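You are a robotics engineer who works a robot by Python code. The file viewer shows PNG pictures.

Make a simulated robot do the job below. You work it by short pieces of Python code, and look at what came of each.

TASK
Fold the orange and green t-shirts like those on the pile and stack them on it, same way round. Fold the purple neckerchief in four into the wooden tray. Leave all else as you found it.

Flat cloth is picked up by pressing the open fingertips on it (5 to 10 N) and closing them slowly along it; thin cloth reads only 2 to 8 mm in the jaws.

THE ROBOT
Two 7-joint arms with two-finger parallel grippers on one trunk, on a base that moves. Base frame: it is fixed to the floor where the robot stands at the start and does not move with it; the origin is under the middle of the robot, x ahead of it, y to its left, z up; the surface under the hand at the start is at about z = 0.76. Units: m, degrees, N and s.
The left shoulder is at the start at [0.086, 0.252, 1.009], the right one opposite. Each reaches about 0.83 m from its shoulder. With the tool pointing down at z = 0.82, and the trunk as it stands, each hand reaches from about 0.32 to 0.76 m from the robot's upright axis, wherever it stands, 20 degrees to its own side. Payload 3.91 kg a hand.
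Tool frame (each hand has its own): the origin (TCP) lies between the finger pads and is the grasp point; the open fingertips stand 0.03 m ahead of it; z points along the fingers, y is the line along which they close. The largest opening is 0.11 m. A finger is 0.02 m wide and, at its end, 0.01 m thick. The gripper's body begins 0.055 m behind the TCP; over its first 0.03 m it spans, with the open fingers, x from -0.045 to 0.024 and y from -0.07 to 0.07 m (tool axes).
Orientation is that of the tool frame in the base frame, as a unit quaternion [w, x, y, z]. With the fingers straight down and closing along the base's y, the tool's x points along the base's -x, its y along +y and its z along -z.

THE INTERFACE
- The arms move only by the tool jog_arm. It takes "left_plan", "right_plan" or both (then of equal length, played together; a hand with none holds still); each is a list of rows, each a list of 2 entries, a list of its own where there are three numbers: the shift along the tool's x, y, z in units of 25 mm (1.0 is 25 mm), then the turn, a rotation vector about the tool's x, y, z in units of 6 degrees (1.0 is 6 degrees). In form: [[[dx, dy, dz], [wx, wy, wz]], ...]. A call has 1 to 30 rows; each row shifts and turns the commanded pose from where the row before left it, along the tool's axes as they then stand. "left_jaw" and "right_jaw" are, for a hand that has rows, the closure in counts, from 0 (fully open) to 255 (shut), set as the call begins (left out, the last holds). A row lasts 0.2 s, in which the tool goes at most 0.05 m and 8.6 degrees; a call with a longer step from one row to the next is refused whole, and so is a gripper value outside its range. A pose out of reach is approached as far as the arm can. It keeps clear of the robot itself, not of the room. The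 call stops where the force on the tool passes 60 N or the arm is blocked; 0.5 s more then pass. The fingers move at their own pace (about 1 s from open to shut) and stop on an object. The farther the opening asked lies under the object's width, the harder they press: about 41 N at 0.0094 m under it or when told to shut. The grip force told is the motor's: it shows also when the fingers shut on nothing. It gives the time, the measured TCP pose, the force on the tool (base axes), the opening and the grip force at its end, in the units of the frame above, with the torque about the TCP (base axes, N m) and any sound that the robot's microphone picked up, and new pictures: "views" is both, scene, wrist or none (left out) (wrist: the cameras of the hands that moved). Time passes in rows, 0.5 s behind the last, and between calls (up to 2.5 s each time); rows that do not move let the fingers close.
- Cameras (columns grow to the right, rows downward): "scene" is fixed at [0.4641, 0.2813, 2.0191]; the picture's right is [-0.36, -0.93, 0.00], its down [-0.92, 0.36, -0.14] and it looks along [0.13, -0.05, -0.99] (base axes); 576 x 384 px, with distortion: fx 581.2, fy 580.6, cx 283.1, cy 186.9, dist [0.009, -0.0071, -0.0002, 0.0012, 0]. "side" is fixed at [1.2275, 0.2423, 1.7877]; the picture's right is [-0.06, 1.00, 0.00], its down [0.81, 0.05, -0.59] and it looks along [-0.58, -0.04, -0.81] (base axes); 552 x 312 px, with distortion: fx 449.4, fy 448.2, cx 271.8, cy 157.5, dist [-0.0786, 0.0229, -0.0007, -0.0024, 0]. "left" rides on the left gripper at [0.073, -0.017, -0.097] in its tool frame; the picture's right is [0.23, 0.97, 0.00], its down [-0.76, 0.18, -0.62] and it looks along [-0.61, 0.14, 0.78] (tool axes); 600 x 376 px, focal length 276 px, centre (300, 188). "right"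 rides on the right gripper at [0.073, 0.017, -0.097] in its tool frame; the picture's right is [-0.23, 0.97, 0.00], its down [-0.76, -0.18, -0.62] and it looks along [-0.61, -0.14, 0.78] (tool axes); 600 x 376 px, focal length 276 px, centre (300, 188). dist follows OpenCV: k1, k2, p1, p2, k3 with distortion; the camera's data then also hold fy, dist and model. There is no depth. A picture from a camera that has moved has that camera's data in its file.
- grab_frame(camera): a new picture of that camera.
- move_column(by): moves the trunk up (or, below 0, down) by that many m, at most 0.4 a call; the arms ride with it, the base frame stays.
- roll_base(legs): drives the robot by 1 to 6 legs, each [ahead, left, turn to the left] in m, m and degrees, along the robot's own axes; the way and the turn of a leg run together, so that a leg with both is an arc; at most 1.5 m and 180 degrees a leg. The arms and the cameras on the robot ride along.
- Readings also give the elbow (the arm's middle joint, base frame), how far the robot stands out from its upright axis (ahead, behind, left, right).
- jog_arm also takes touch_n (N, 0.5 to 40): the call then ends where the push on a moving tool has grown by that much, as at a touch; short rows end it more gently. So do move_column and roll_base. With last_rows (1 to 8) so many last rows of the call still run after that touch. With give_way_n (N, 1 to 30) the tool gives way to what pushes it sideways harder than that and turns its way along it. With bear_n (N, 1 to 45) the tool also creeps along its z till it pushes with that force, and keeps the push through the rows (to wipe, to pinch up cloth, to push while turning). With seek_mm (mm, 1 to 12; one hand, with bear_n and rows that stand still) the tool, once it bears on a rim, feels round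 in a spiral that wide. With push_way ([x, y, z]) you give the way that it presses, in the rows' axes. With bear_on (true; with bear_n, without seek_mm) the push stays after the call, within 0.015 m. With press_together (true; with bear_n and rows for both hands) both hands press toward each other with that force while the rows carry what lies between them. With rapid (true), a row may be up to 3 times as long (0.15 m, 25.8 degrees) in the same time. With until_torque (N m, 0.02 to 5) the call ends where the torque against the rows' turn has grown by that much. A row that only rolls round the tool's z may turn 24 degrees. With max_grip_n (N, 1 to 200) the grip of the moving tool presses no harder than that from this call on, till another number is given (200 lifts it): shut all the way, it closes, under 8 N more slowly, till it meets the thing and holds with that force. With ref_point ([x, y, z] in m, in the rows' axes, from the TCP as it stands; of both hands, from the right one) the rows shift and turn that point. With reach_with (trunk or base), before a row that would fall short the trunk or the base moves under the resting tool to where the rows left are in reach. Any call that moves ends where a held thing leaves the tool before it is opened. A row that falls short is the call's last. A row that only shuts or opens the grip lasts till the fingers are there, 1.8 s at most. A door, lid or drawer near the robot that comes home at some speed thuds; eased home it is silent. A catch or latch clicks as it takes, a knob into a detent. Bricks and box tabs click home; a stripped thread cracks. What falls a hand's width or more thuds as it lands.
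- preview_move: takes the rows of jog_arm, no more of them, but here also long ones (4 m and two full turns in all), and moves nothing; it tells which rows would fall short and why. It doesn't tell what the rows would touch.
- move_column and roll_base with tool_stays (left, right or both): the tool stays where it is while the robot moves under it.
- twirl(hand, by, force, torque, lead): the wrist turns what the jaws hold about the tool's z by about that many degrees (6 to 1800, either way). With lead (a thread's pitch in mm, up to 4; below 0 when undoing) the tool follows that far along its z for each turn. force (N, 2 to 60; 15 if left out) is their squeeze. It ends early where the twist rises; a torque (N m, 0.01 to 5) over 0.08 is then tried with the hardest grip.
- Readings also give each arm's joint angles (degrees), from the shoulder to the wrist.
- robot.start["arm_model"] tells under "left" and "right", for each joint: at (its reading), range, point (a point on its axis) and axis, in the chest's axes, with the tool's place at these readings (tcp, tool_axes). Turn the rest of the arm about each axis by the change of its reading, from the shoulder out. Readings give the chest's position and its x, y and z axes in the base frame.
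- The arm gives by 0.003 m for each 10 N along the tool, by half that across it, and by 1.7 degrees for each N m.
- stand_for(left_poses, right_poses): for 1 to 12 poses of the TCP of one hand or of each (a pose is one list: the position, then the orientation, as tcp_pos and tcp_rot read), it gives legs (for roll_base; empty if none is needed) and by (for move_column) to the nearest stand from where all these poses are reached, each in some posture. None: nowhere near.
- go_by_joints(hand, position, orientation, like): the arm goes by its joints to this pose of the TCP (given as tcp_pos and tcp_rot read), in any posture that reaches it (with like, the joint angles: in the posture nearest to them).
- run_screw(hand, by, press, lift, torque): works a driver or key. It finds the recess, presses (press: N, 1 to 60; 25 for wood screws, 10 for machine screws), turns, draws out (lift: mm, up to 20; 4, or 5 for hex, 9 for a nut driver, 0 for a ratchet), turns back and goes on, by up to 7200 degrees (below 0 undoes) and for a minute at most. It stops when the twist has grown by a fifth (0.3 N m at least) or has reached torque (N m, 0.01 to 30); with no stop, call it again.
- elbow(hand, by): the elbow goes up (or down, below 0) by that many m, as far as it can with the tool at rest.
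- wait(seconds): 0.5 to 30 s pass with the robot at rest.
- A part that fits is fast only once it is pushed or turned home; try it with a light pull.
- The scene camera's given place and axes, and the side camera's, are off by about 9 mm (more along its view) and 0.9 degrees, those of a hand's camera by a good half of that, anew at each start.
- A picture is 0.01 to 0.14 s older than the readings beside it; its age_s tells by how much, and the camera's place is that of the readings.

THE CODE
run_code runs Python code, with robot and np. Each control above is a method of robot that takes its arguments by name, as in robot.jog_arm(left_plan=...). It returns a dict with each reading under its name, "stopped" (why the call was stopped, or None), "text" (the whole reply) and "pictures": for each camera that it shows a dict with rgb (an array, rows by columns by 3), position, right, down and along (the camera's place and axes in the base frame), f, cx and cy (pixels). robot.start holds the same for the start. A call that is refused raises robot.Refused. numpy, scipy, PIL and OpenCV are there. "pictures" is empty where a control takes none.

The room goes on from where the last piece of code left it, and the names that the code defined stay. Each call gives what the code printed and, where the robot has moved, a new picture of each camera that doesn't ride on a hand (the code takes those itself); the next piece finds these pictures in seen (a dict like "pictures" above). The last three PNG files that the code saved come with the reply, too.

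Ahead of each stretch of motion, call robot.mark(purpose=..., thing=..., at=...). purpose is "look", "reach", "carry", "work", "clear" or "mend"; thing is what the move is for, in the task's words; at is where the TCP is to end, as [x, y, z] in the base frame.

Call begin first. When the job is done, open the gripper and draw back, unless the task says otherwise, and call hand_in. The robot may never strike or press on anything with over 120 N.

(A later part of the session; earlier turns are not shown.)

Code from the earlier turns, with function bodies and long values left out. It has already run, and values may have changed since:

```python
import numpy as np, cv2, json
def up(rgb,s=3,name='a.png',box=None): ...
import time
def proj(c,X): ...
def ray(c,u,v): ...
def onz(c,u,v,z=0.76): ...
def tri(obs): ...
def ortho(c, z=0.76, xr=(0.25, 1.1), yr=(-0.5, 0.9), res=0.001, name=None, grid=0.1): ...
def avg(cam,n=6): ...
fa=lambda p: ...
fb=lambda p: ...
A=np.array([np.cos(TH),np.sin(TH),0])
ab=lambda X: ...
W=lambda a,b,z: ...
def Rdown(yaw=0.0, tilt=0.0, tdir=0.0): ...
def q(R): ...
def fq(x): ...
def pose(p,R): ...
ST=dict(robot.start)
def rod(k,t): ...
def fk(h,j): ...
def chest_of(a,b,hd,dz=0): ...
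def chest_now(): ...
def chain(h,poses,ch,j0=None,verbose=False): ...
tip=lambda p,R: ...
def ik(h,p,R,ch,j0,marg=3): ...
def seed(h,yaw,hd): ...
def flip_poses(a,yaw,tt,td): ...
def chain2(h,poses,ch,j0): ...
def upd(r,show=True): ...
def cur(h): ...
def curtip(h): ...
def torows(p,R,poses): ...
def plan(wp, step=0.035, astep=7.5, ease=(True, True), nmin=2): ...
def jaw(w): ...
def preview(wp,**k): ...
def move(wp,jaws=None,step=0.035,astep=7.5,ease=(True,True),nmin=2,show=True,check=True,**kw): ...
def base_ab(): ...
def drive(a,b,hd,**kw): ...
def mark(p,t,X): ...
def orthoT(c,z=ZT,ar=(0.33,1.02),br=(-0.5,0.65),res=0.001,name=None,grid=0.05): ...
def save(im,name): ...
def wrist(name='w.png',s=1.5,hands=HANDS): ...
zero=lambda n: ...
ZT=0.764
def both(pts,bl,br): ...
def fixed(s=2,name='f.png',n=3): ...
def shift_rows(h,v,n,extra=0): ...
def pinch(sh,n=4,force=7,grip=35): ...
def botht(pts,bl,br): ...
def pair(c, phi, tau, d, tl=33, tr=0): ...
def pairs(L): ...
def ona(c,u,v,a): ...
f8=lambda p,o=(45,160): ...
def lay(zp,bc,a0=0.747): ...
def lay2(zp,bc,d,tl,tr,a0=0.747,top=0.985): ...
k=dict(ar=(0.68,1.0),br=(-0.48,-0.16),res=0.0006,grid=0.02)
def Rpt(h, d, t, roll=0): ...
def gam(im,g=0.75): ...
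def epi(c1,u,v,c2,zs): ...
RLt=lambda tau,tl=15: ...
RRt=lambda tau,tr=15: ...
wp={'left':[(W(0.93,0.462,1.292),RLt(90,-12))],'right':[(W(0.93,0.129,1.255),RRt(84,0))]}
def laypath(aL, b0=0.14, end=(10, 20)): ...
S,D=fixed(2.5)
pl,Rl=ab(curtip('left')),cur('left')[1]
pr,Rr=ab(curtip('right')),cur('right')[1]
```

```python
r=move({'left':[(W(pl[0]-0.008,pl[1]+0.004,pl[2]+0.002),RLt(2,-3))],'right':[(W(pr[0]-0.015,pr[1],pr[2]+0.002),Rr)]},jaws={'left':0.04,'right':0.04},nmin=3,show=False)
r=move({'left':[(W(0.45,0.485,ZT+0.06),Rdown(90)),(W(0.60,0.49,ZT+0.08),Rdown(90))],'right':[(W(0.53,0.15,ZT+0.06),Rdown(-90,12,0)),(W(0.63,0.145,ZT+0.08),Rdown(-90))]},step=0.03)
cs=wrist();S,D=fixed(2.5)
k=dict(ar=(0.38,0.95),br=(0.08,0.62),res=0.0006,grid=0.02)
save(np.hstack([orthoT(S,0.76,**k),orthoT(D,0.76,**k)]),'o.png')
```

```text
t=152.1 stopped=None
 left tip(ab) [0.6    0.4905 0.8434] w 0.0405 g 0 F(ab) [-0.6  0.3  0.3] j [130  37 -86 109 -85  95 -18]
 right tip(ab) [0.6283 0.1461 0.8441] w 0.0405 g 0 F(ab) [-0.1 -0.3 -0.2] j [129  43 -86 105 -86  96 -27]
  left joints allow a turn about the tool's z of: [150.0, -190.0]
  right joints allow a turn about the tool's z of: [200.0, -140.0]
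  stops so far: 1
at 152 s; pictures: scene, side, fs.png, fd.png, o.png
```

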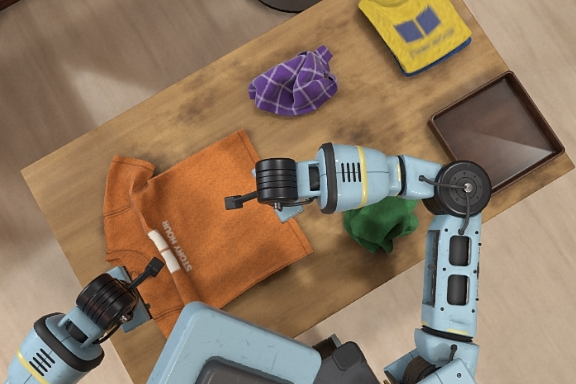

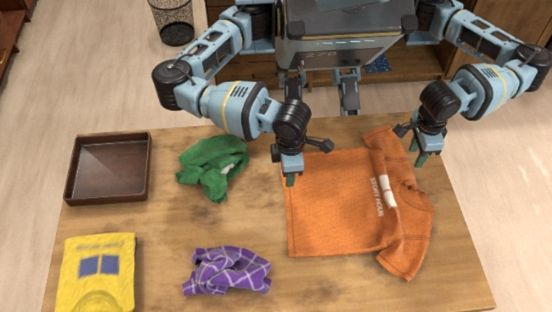

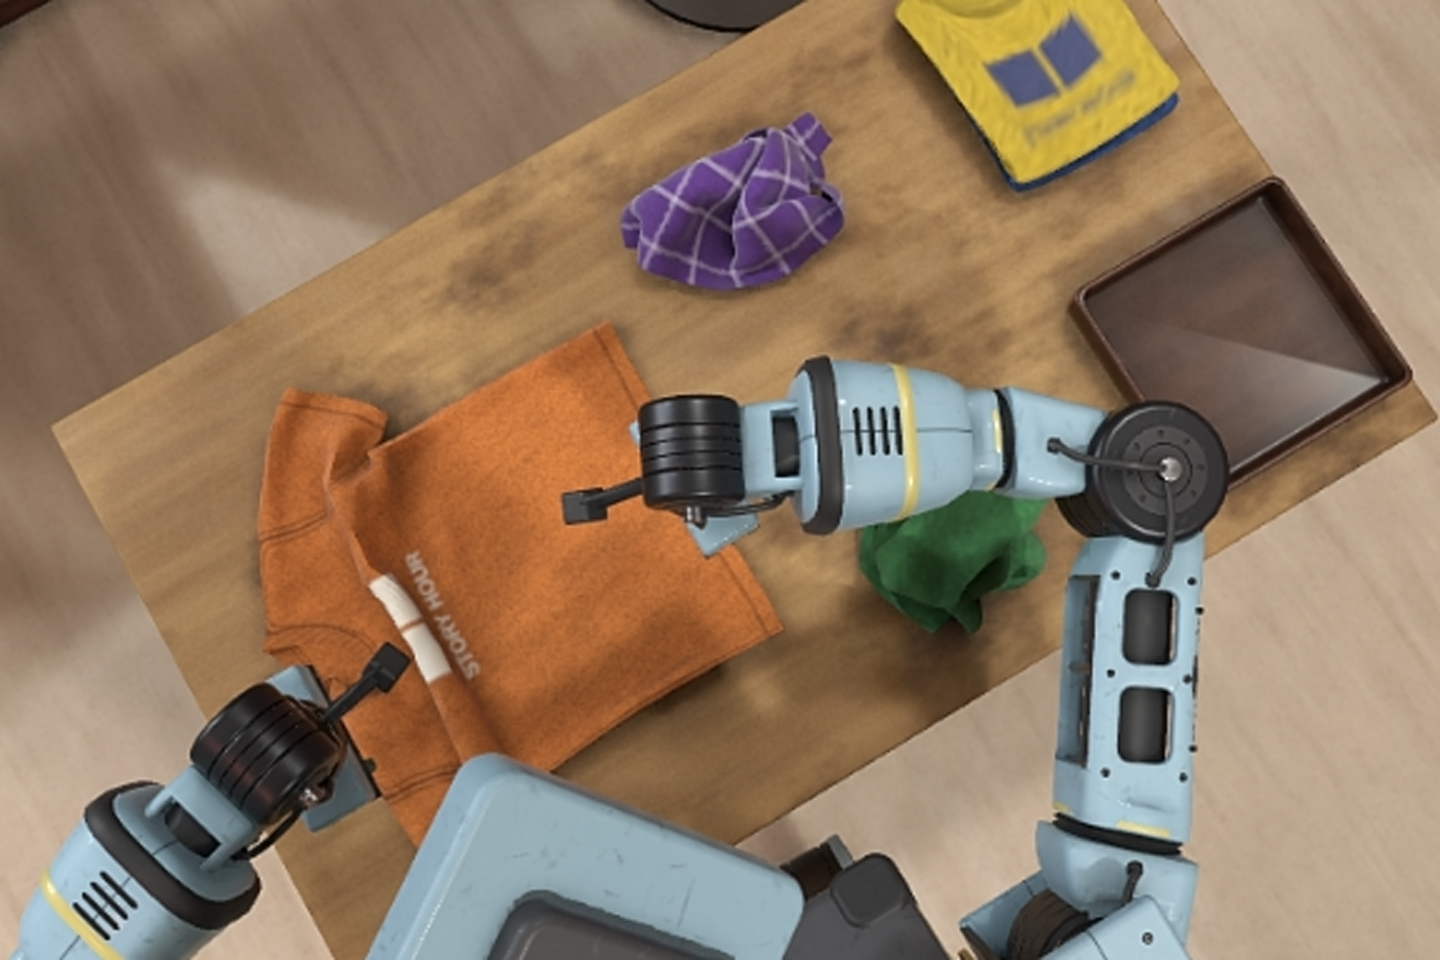

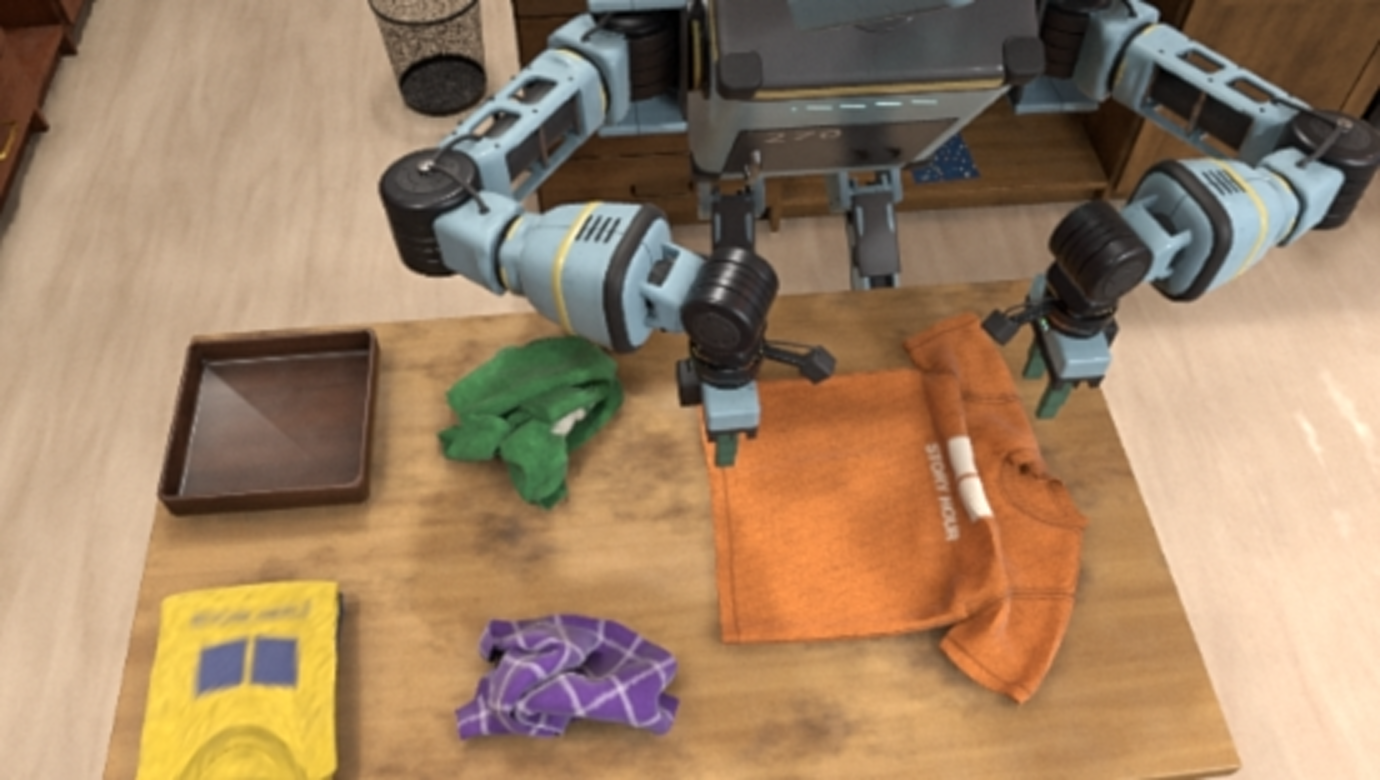

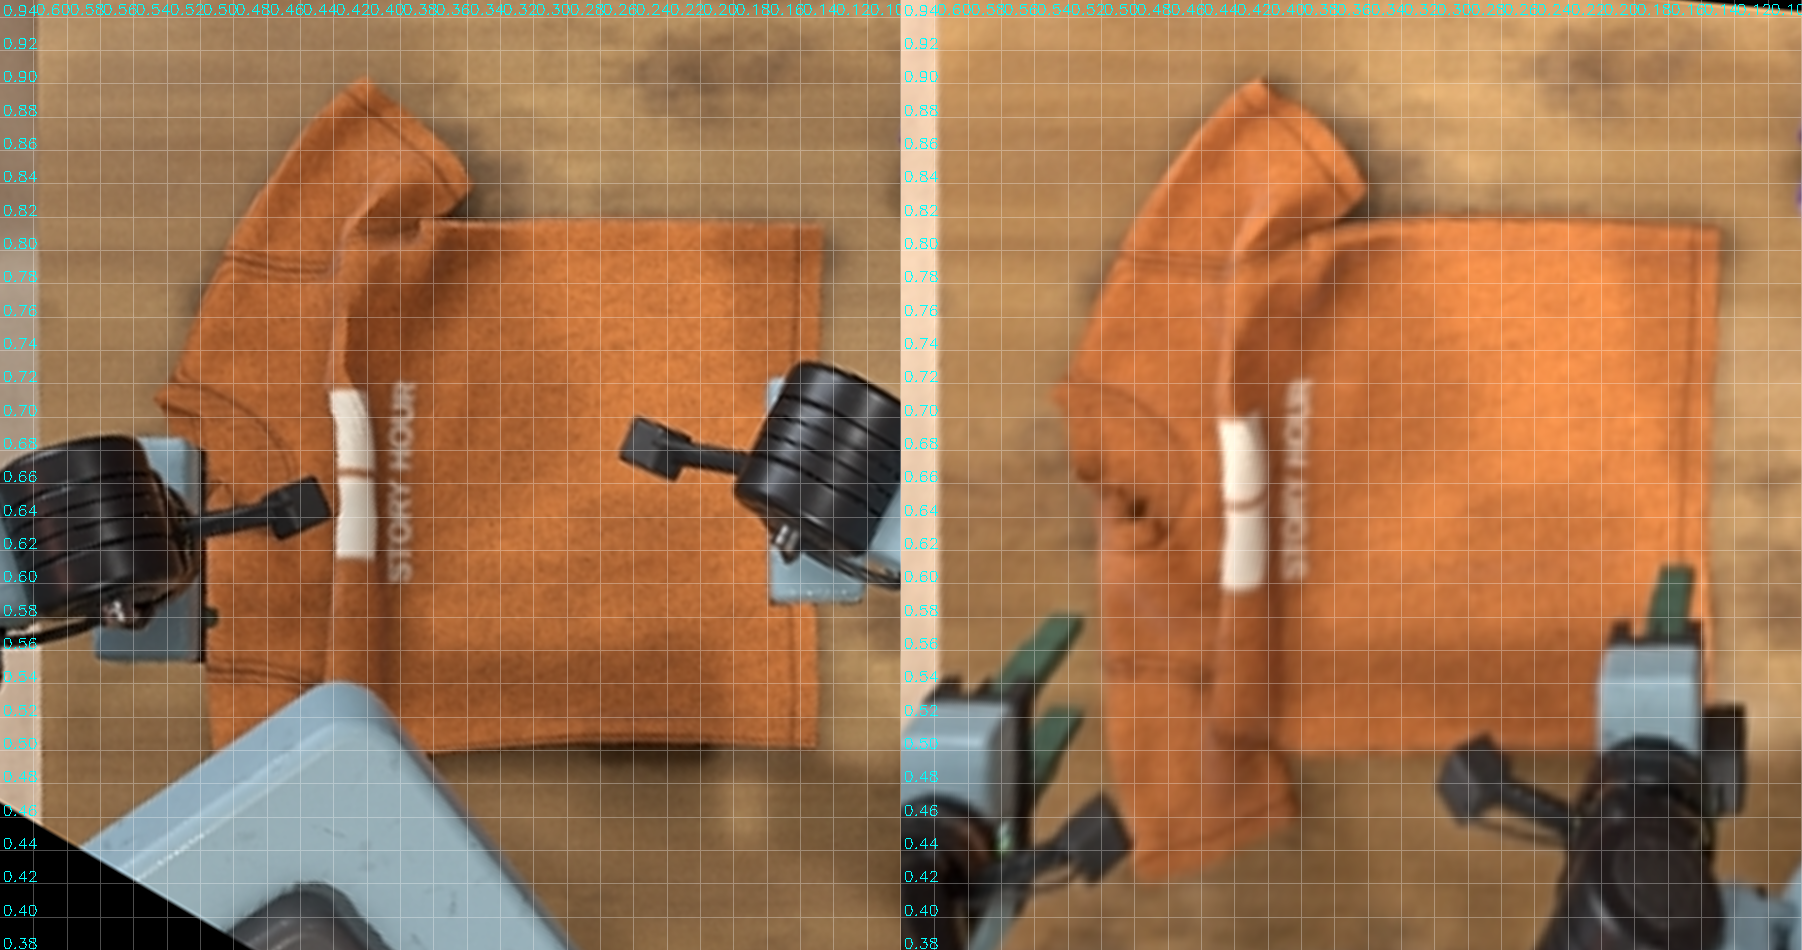

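```python
mark('reach','orange t-shirt',W(0.744,0.482,ZT+0.03))
r=move(both([(0.72,0.06),(0.744,0.025),(0.744,0.002)],0.481,0.144),step=0.025,show=False)
r=pinch({'left':0*A,'right':0*A})
mark('work','orange t-shirt',W(0.744,0.532,ZT+0.05))
r=move(both([(0.744,0.02)],0.532,0.139),step=0.015)
cs=wrist();S,D=fixed(2.5)
```

```text
press [(array([0.7443, 0.4808, 0.7632]), 7.3), (array([0.7444, 0.1434, 0.765 ]), 7.4)]
t=157.9 stopped=None
 left tip(ab) [0.7439 0.4803 0.7632] w 0.0034 g 36 F(ab) [0.3 0.5 7.2] j [123  21 -91  70 -92  87 -42]
 right tip(ab) [0.7445 0.1438 0.765 ] w 0.0032 g 41 F(ab) [0.2 0.9 6.9] j [121  30 -88  74 -93  88 -46]
  left_mean force: [0.21, 0.64, 6.94]
  right_mean force: [0.0, 0.66, 7.03]
  left joints allow a turn about the tool's z of: [130.0, -210.0]
  right joints allow a turn about the tool's z of: [220.0, -120.0]
  stops so far: 1
t=159.5 stopped=None
 left tip(ab) [0.7445 0.5318 0.7806] w 0.0034 g 36 F(ab) [-0.4 -1.3  0.3] j [124  28 -90  72 -90  90 -46]
 right tip(ab) [0.744  0.1391 0.7806] w 0.0032 g 41 F(ab) [-0.2  1.9  0.1] j [123  30 -88  73 -92  91 -46]
  left joints allow a turn about the tool's z of: [120.0, -210.0]
  right joints allow a turn about the tool's z of: [220.0, -120.0]
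  stops so far: 1
at 160 s; pictures: scene, side, w.png, fs.png, fd.png
```

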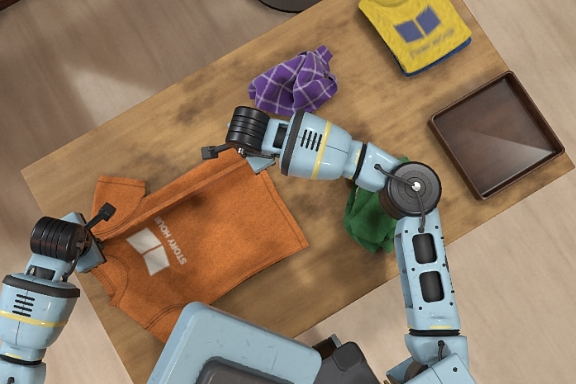

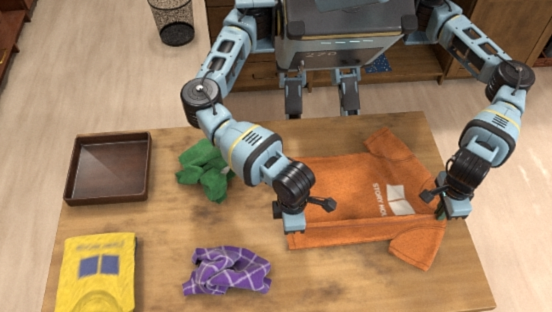

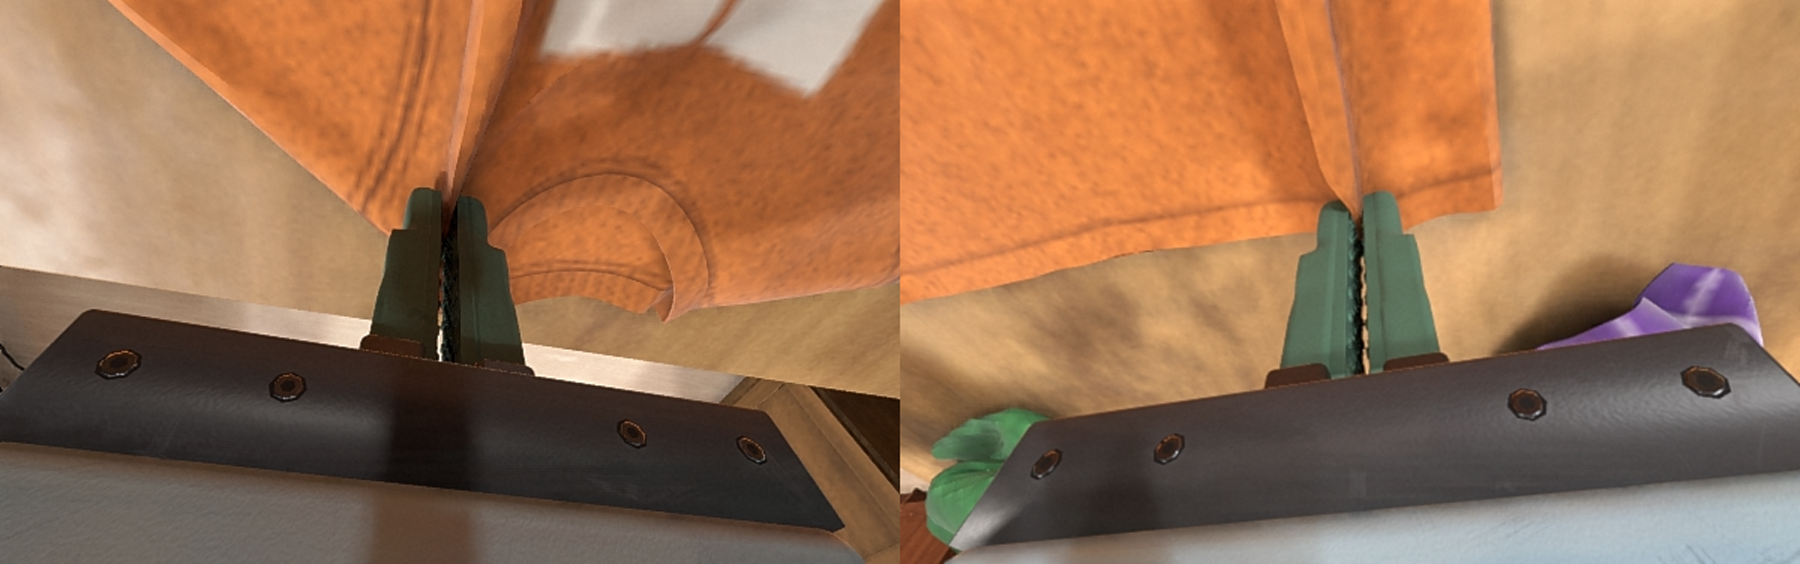

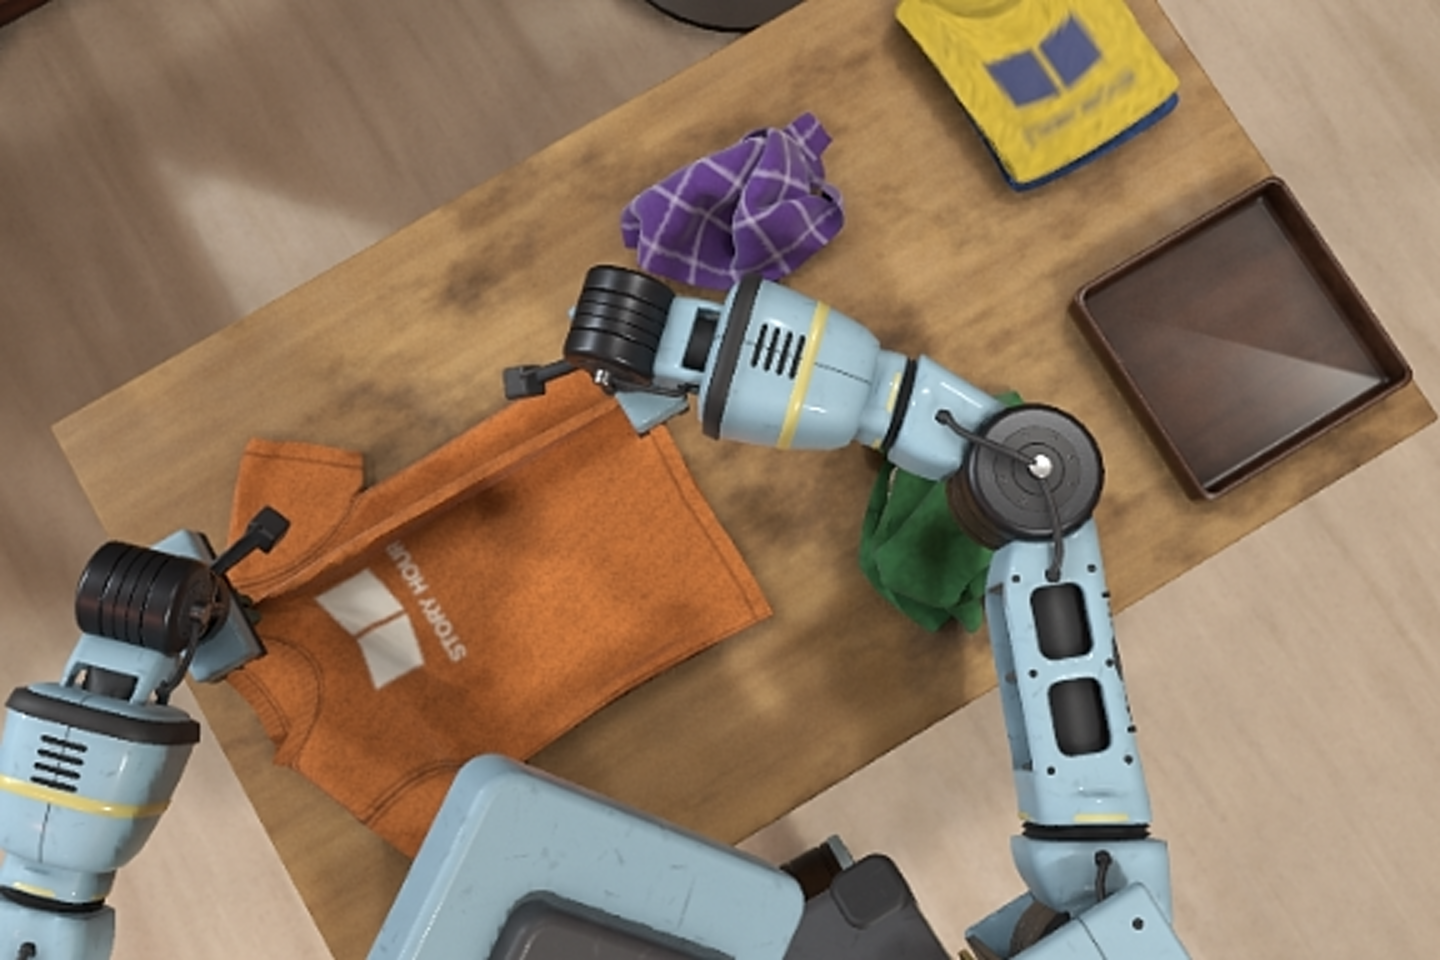

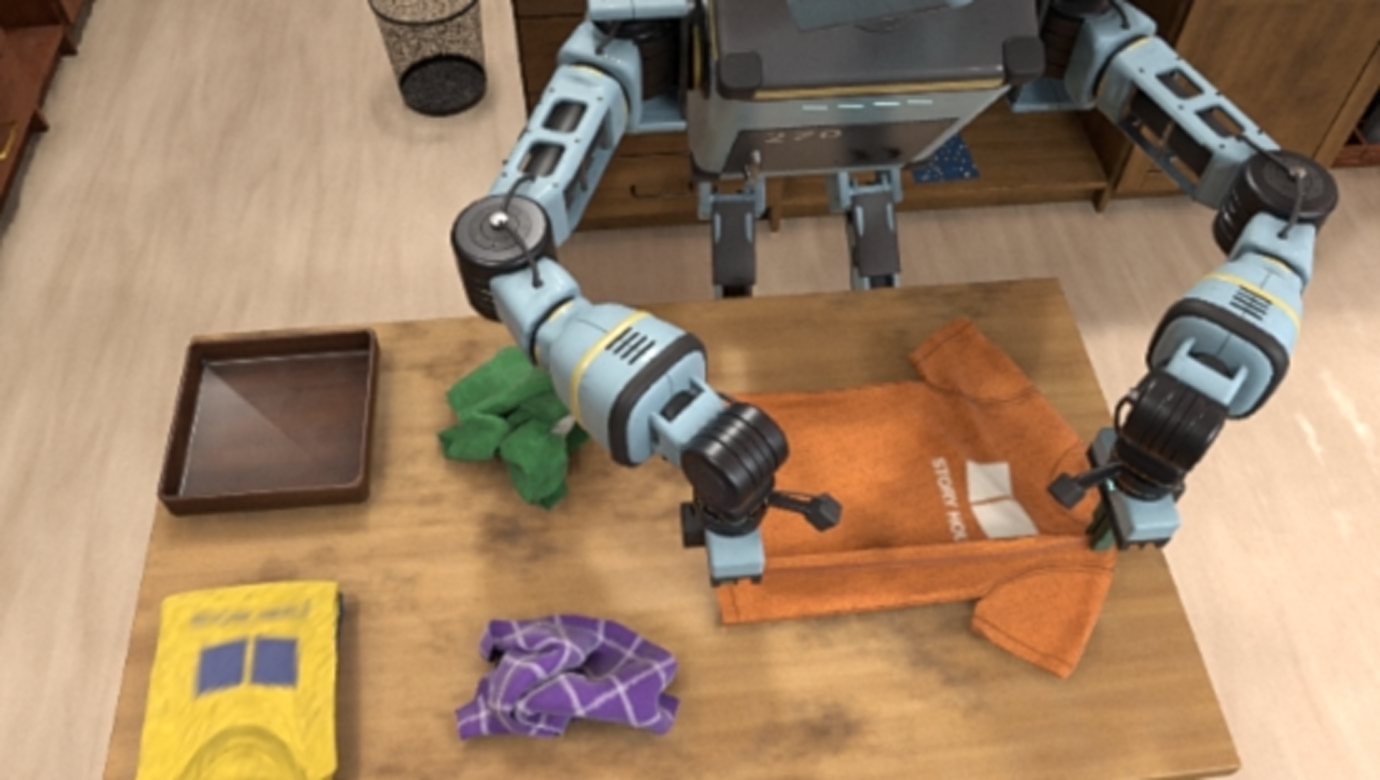

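```python
mark('work','orange t-shirt',W(0.785,0.532,ZT+0.04))
r=move(both([(0.725,0.06),(0.665,0.135),(0.578,0.193)],0.532,0.139),step=0.024,show=False)
D1=robot.grab_frame(camera='side')['pictures']['side']
r=move(both([(0.63,0.152),(0.70,0.07),(0.748,0.028),(0.785,0.008)],0.532,0.139),step=0.02)
cs=wrist();S,D=fixed(2.5);up(np.vstack([D1['rgb'][80:280,200:],D['rgb'][80:280,200:]]),3,'fd.png')
```

```text
t=166.1 stopped=None
 left tip(ab) [0.7845 0.5319 0.7715] w 0.0034 g 36 F(ab) [-0.7 -1.   0.4] j [125  21 -93  57 -89  87 -55]
 right tip(ab) [0.7859 0.1399 0.7721] w 0.0032 g 42 F(ab) [-0.8  1.2  0.9] j [124  23 -90  58 -91  88 -55]
  left joints allow a turn about the tool's z of: [110.0, -220.0]
  right joints allow a turn about the tool's z of: [220.0, -110.0]
  stops so far: 1
at 166 s; pictures: scene, side, w.png, fs.png, fd.png
```

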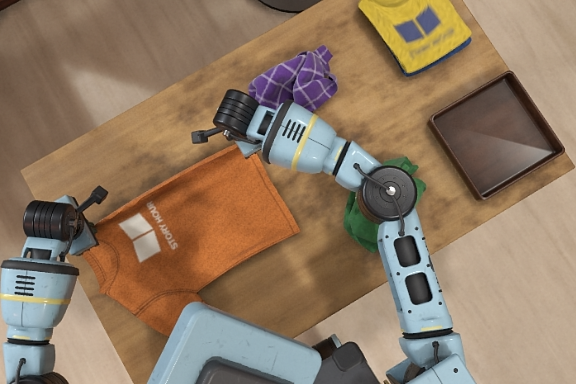

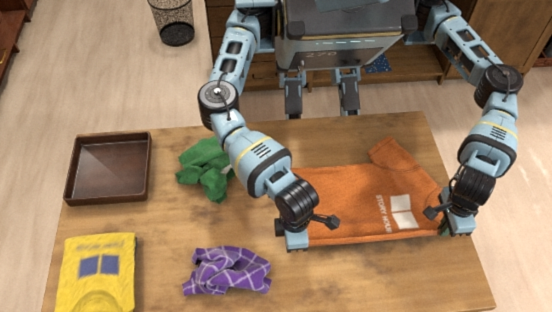

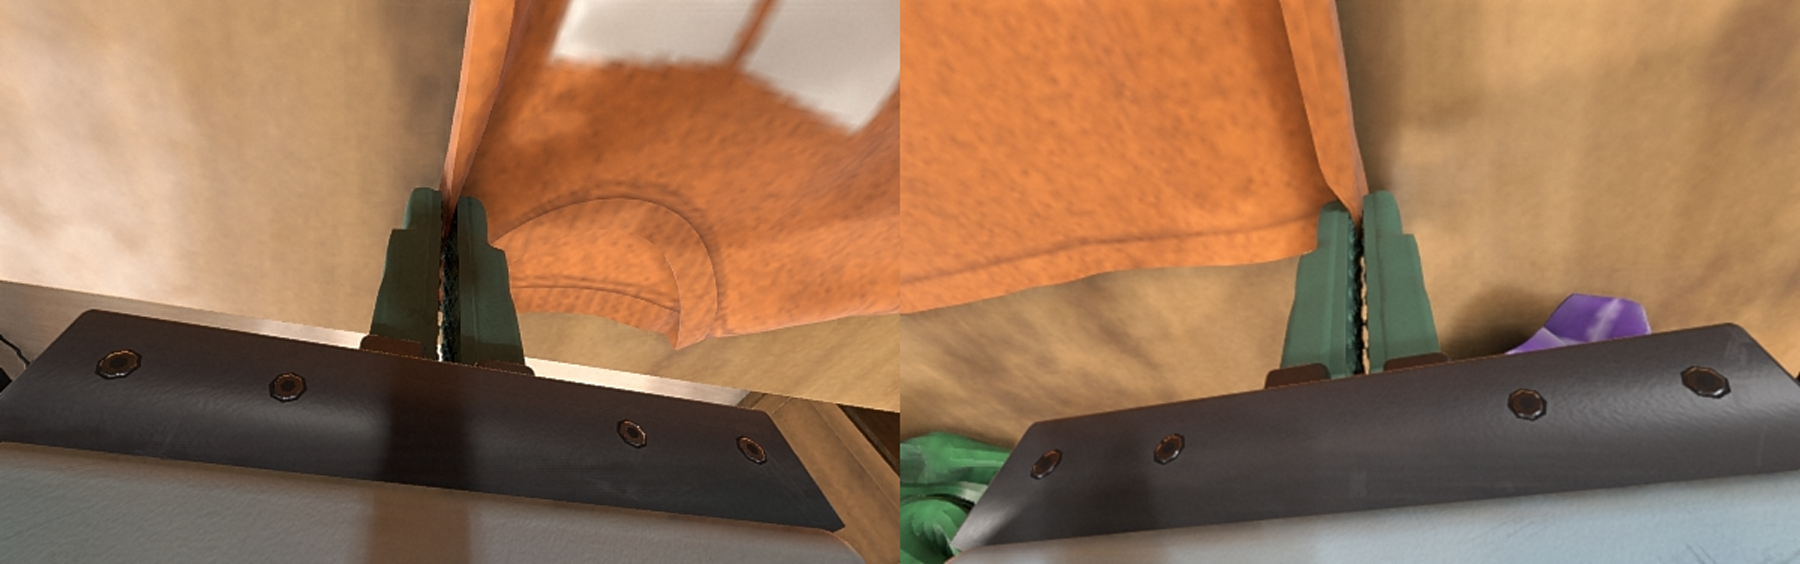

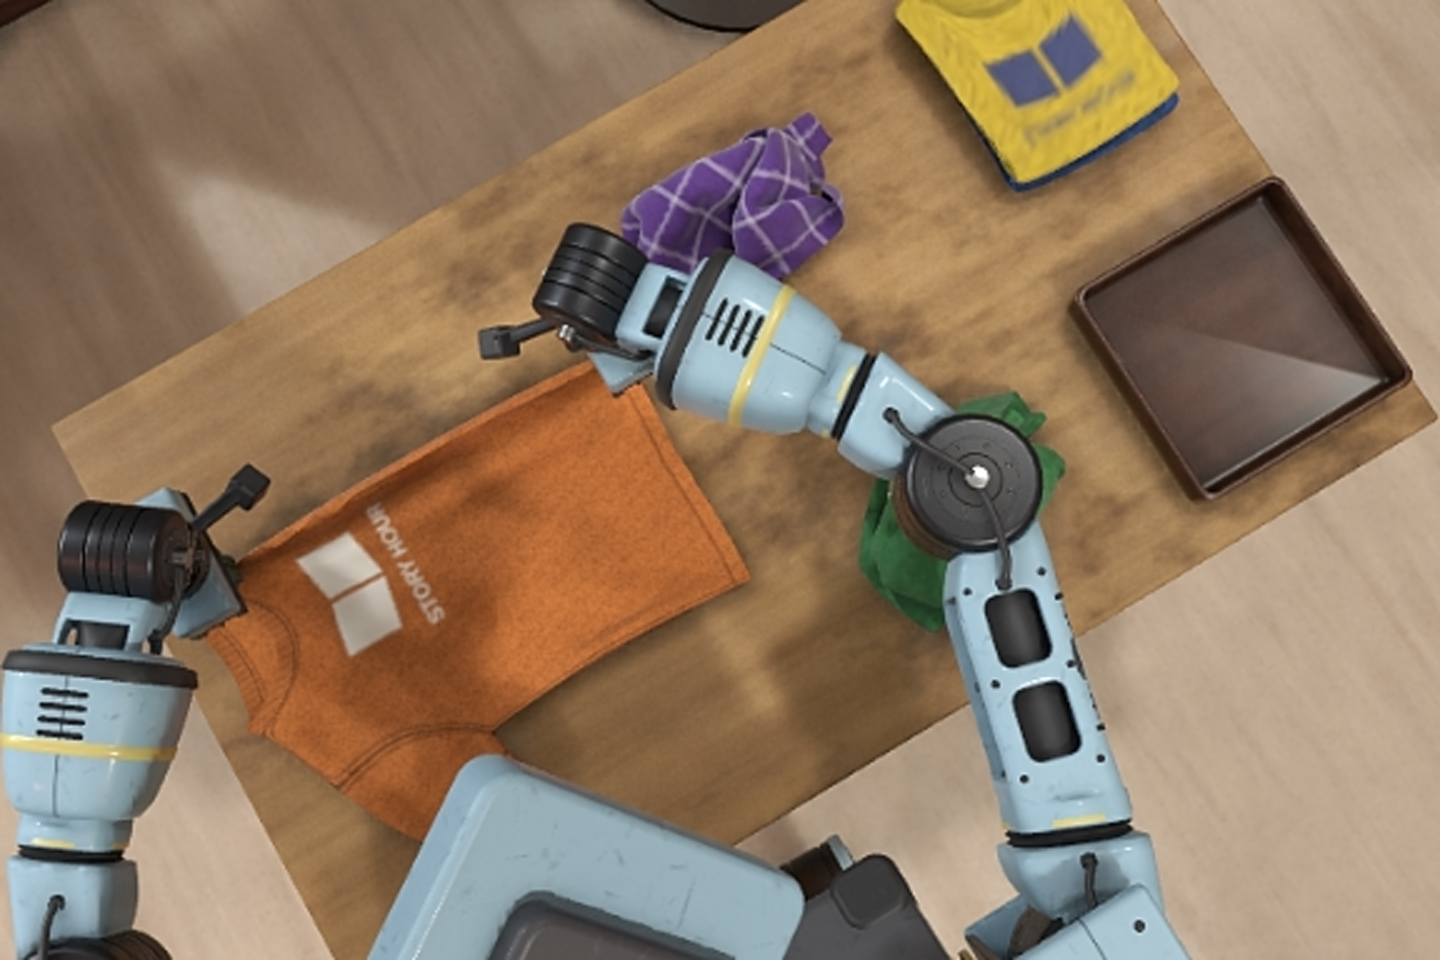

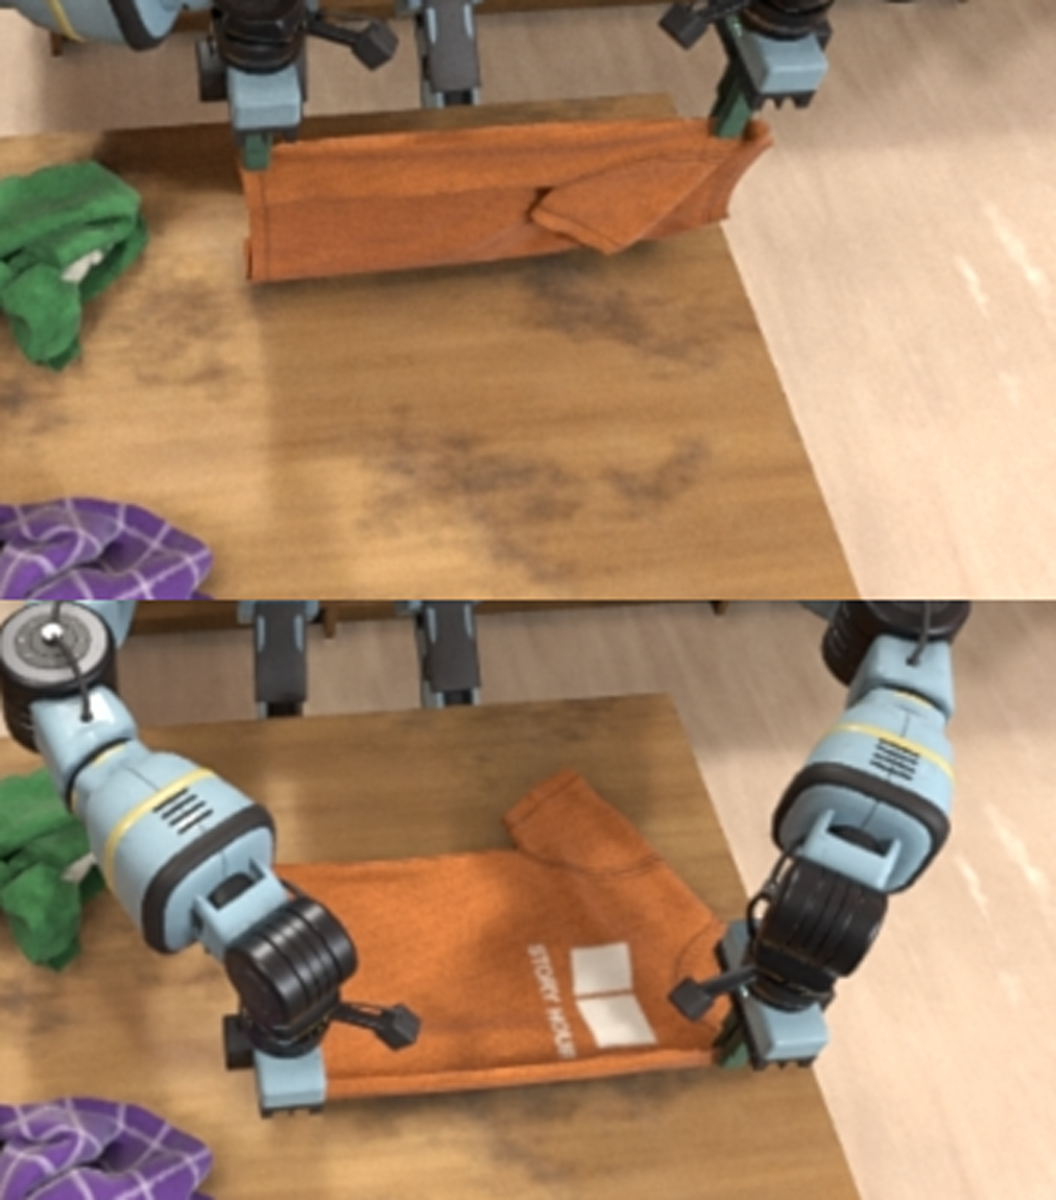

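```python
mark('clear','orange t-shirt',W(0.80,0.53,ZT+0.08))
r=move(both([(0.802,0.010)],0.532,0.139),jaws={'left':0.04,'right':0.04},nmin=3,show=False)
mark('reach','orange t-shirt',W(0.635,0.53,ZT+0.07))
r=move(both([(0.805,0.045),(0.73,0.07),(0.635,0.045)],0.53,0.143),step=0.03)
cs=wrist();S,D=fixed(2.5)
def view3(ar=(0.5,0.86)):
    save(np.hstack([orthoT(cs['left'],ZT,ar=ar,br=(0.40,0.62),res=0.0005,grid=0.02),orthoT(cs['right'],ZT,ar=ar,br=(0.06,0.26),res=0.0005,grid=0.02),orthoT(D,0.763,ar=ar,br=(0.1,0.6),res=0.0005,grid=0.02)]),'o.png')
view3()
```

```text
t=169.5 stopped=None
 left tip(ab) [0.6353 0.5302 0.8091] w 0.0405 g 0 F(ab) [0.  0.3 0.8] j [129  40 -92 103 -87  90 -28]
 right tip(ab) [0.636  0.1431 0.8094] w 0.0403 g 0 F(ab) [0.  0.1 0.3] j [127  43 -89 104 -88  92 -28]
  left joints allow a turn about the tool's z of: [140.0, -200.0]
  right joints allow a turn about the tool's z of: [200.0, -140.0]
  stops so far: 1
at 170 s; pictures: scene, side, fs.png, fd.png, o.png
```

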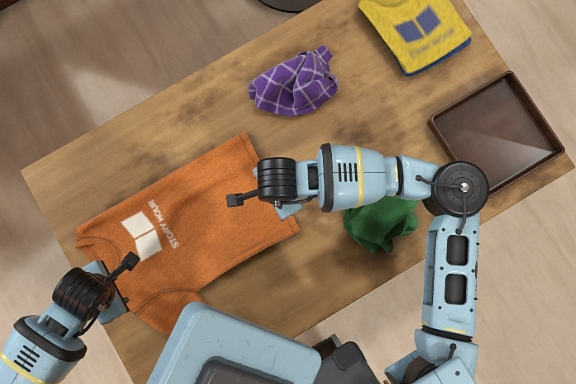

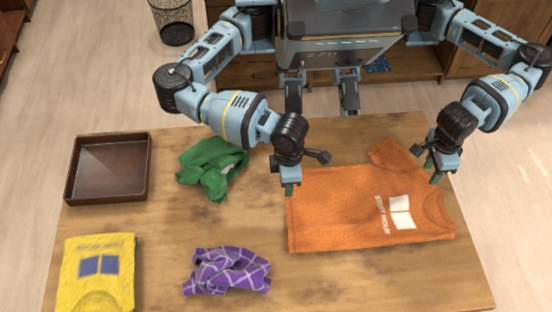

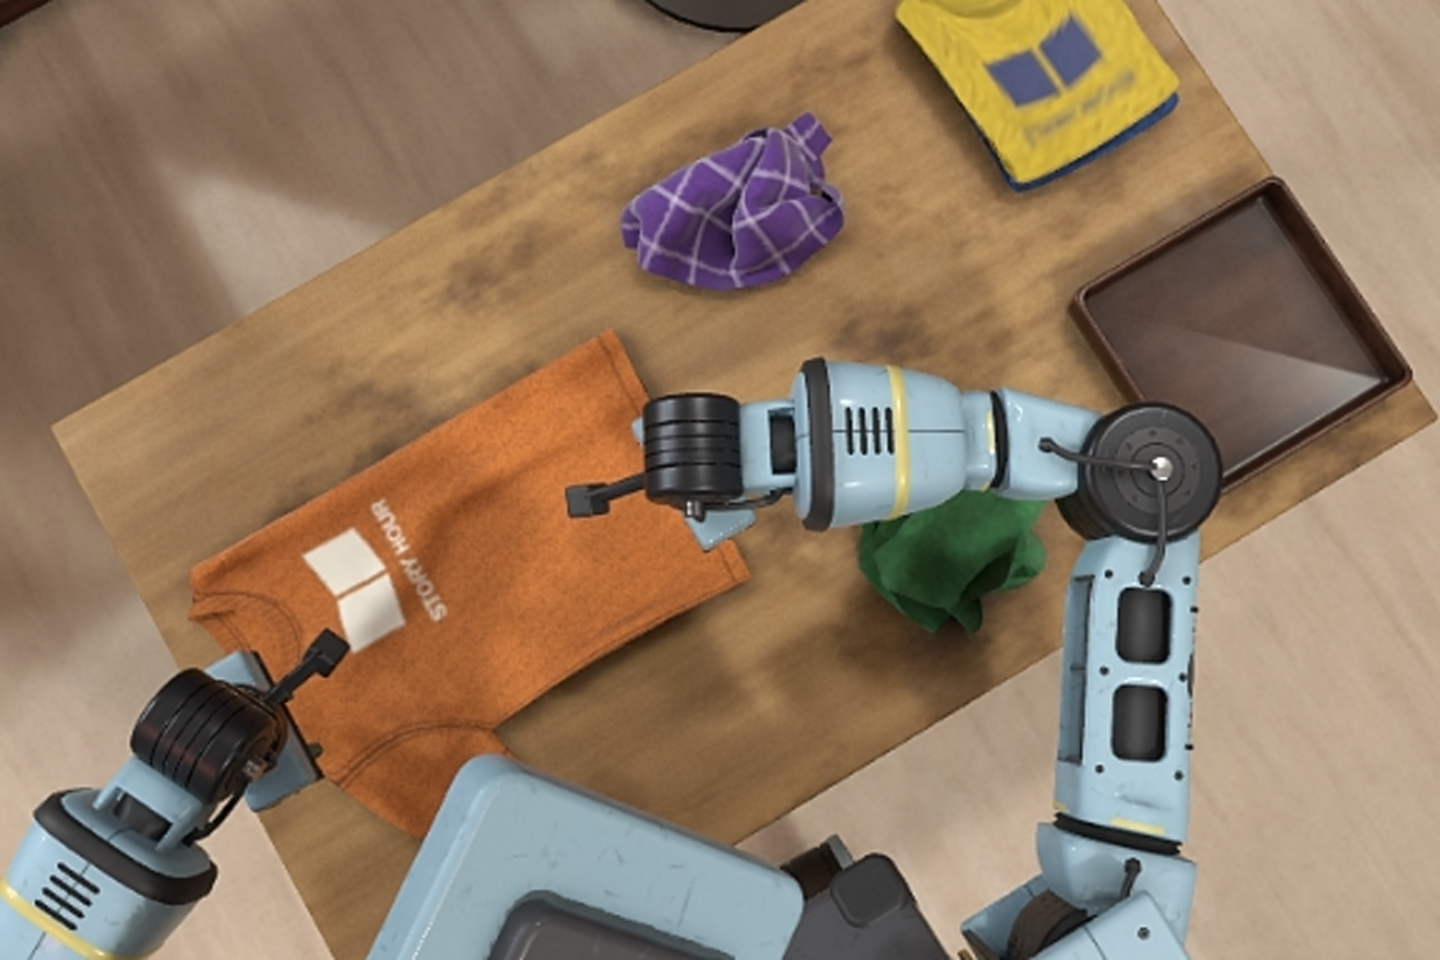

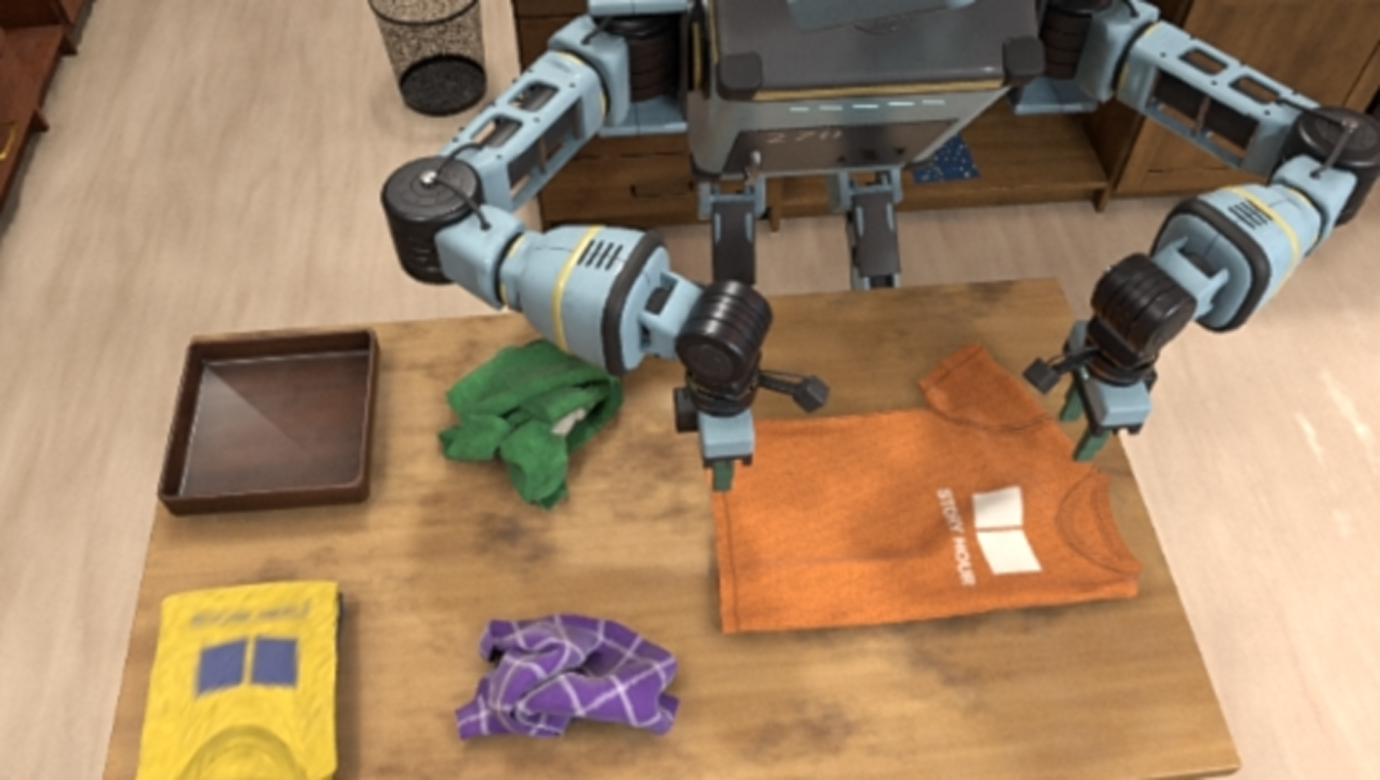

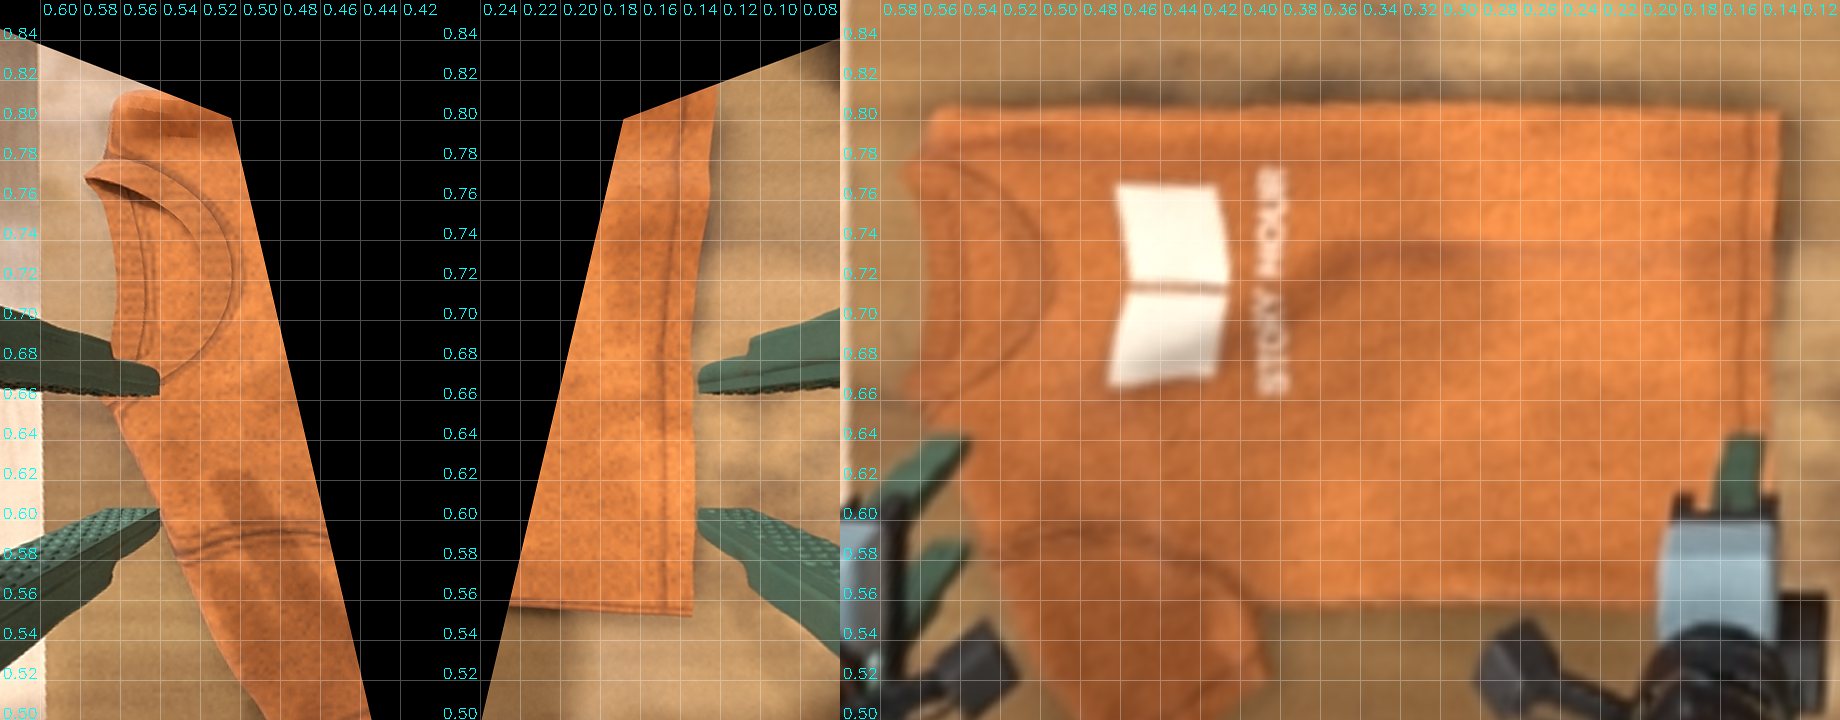

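```python
mark('reach','orange t-shirt',W(0.637,0.531,ZT+0.03))
r=move(both([(0.637,0.002)],0.531,0.148),step=0.015,show=False)
r=pinch({'left':0.018*A,'right':0.018*A})
assert min(ST['left_width'],ST['right_width'])>0.002
mark('work','orange t-shirt',W(0.82,0.534,ZT+0.21))
r=move(botht([(0.662,0.04,0),(0.695,0.102,4),(0.75,0.155,10),(0.795,0.177,14),(0.826,0.186,18)],0.534,0.144),step=0.022)
S=avg('scene',3);S['rgb']=gam(S['rgb'],0.7)
orthoT(S,0.762,ar=(0.6,0.92),br=(0.08,0.62),res=0.0004,grid=0.02,name='o.png');cs=wrist()
```

```text
press [(array([0.637 , 0.5303, 0.7629]), 9.0), (array([0.6369, 0.1479, 0.7642]), 7.6)]
t=173.2 stopped=None
 left tip(ab) [0.655  0.5298 0.7628] w 0.0034 g 41 F(ab) [-1.  -0.5  6.4] j [124  39 -94  98 -91  86 -31]
 right tip(ab) [0.6544 0.1479 0.7645] w 0.0024 g 41 F(ab) [-1.4 -0.1  6.2] j [123  40 -92 100 -92  87 -30]
  left_mean force: [-0.94, -0.04, 6.97]
  right_mean force: [-1.87, -0.09, 7.06]
  left joints allow a turn about the tool's z of: [140.0, -200.0]
  right joints allow a turn about the tool's z of: [200.0, -140.0]
  stops so far: 1
t=176.4 stopped=None
 left tip(ab) [0.8268 0.5352 0.9456] w 0.0032 g 41 F(ab) [-0.2 -0.2 -0.1] j [138  22 -86  60 -95  89 -53]
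 right tip(ab) [0.8276 0.1455 0.9452] w 0.0022 g 41 F(ab) [-0.2  0.4  0.1] j [137  24 -85  61 -96  90 -53]
  left joints allow a turn about the tool's z of: [110.0, -220.0]
  right joints allow a turn about the tool's z of: [220.0, -110.0]
  stops so far: 1
at 177 s; pictures: scene, side, o.png, w.png
```

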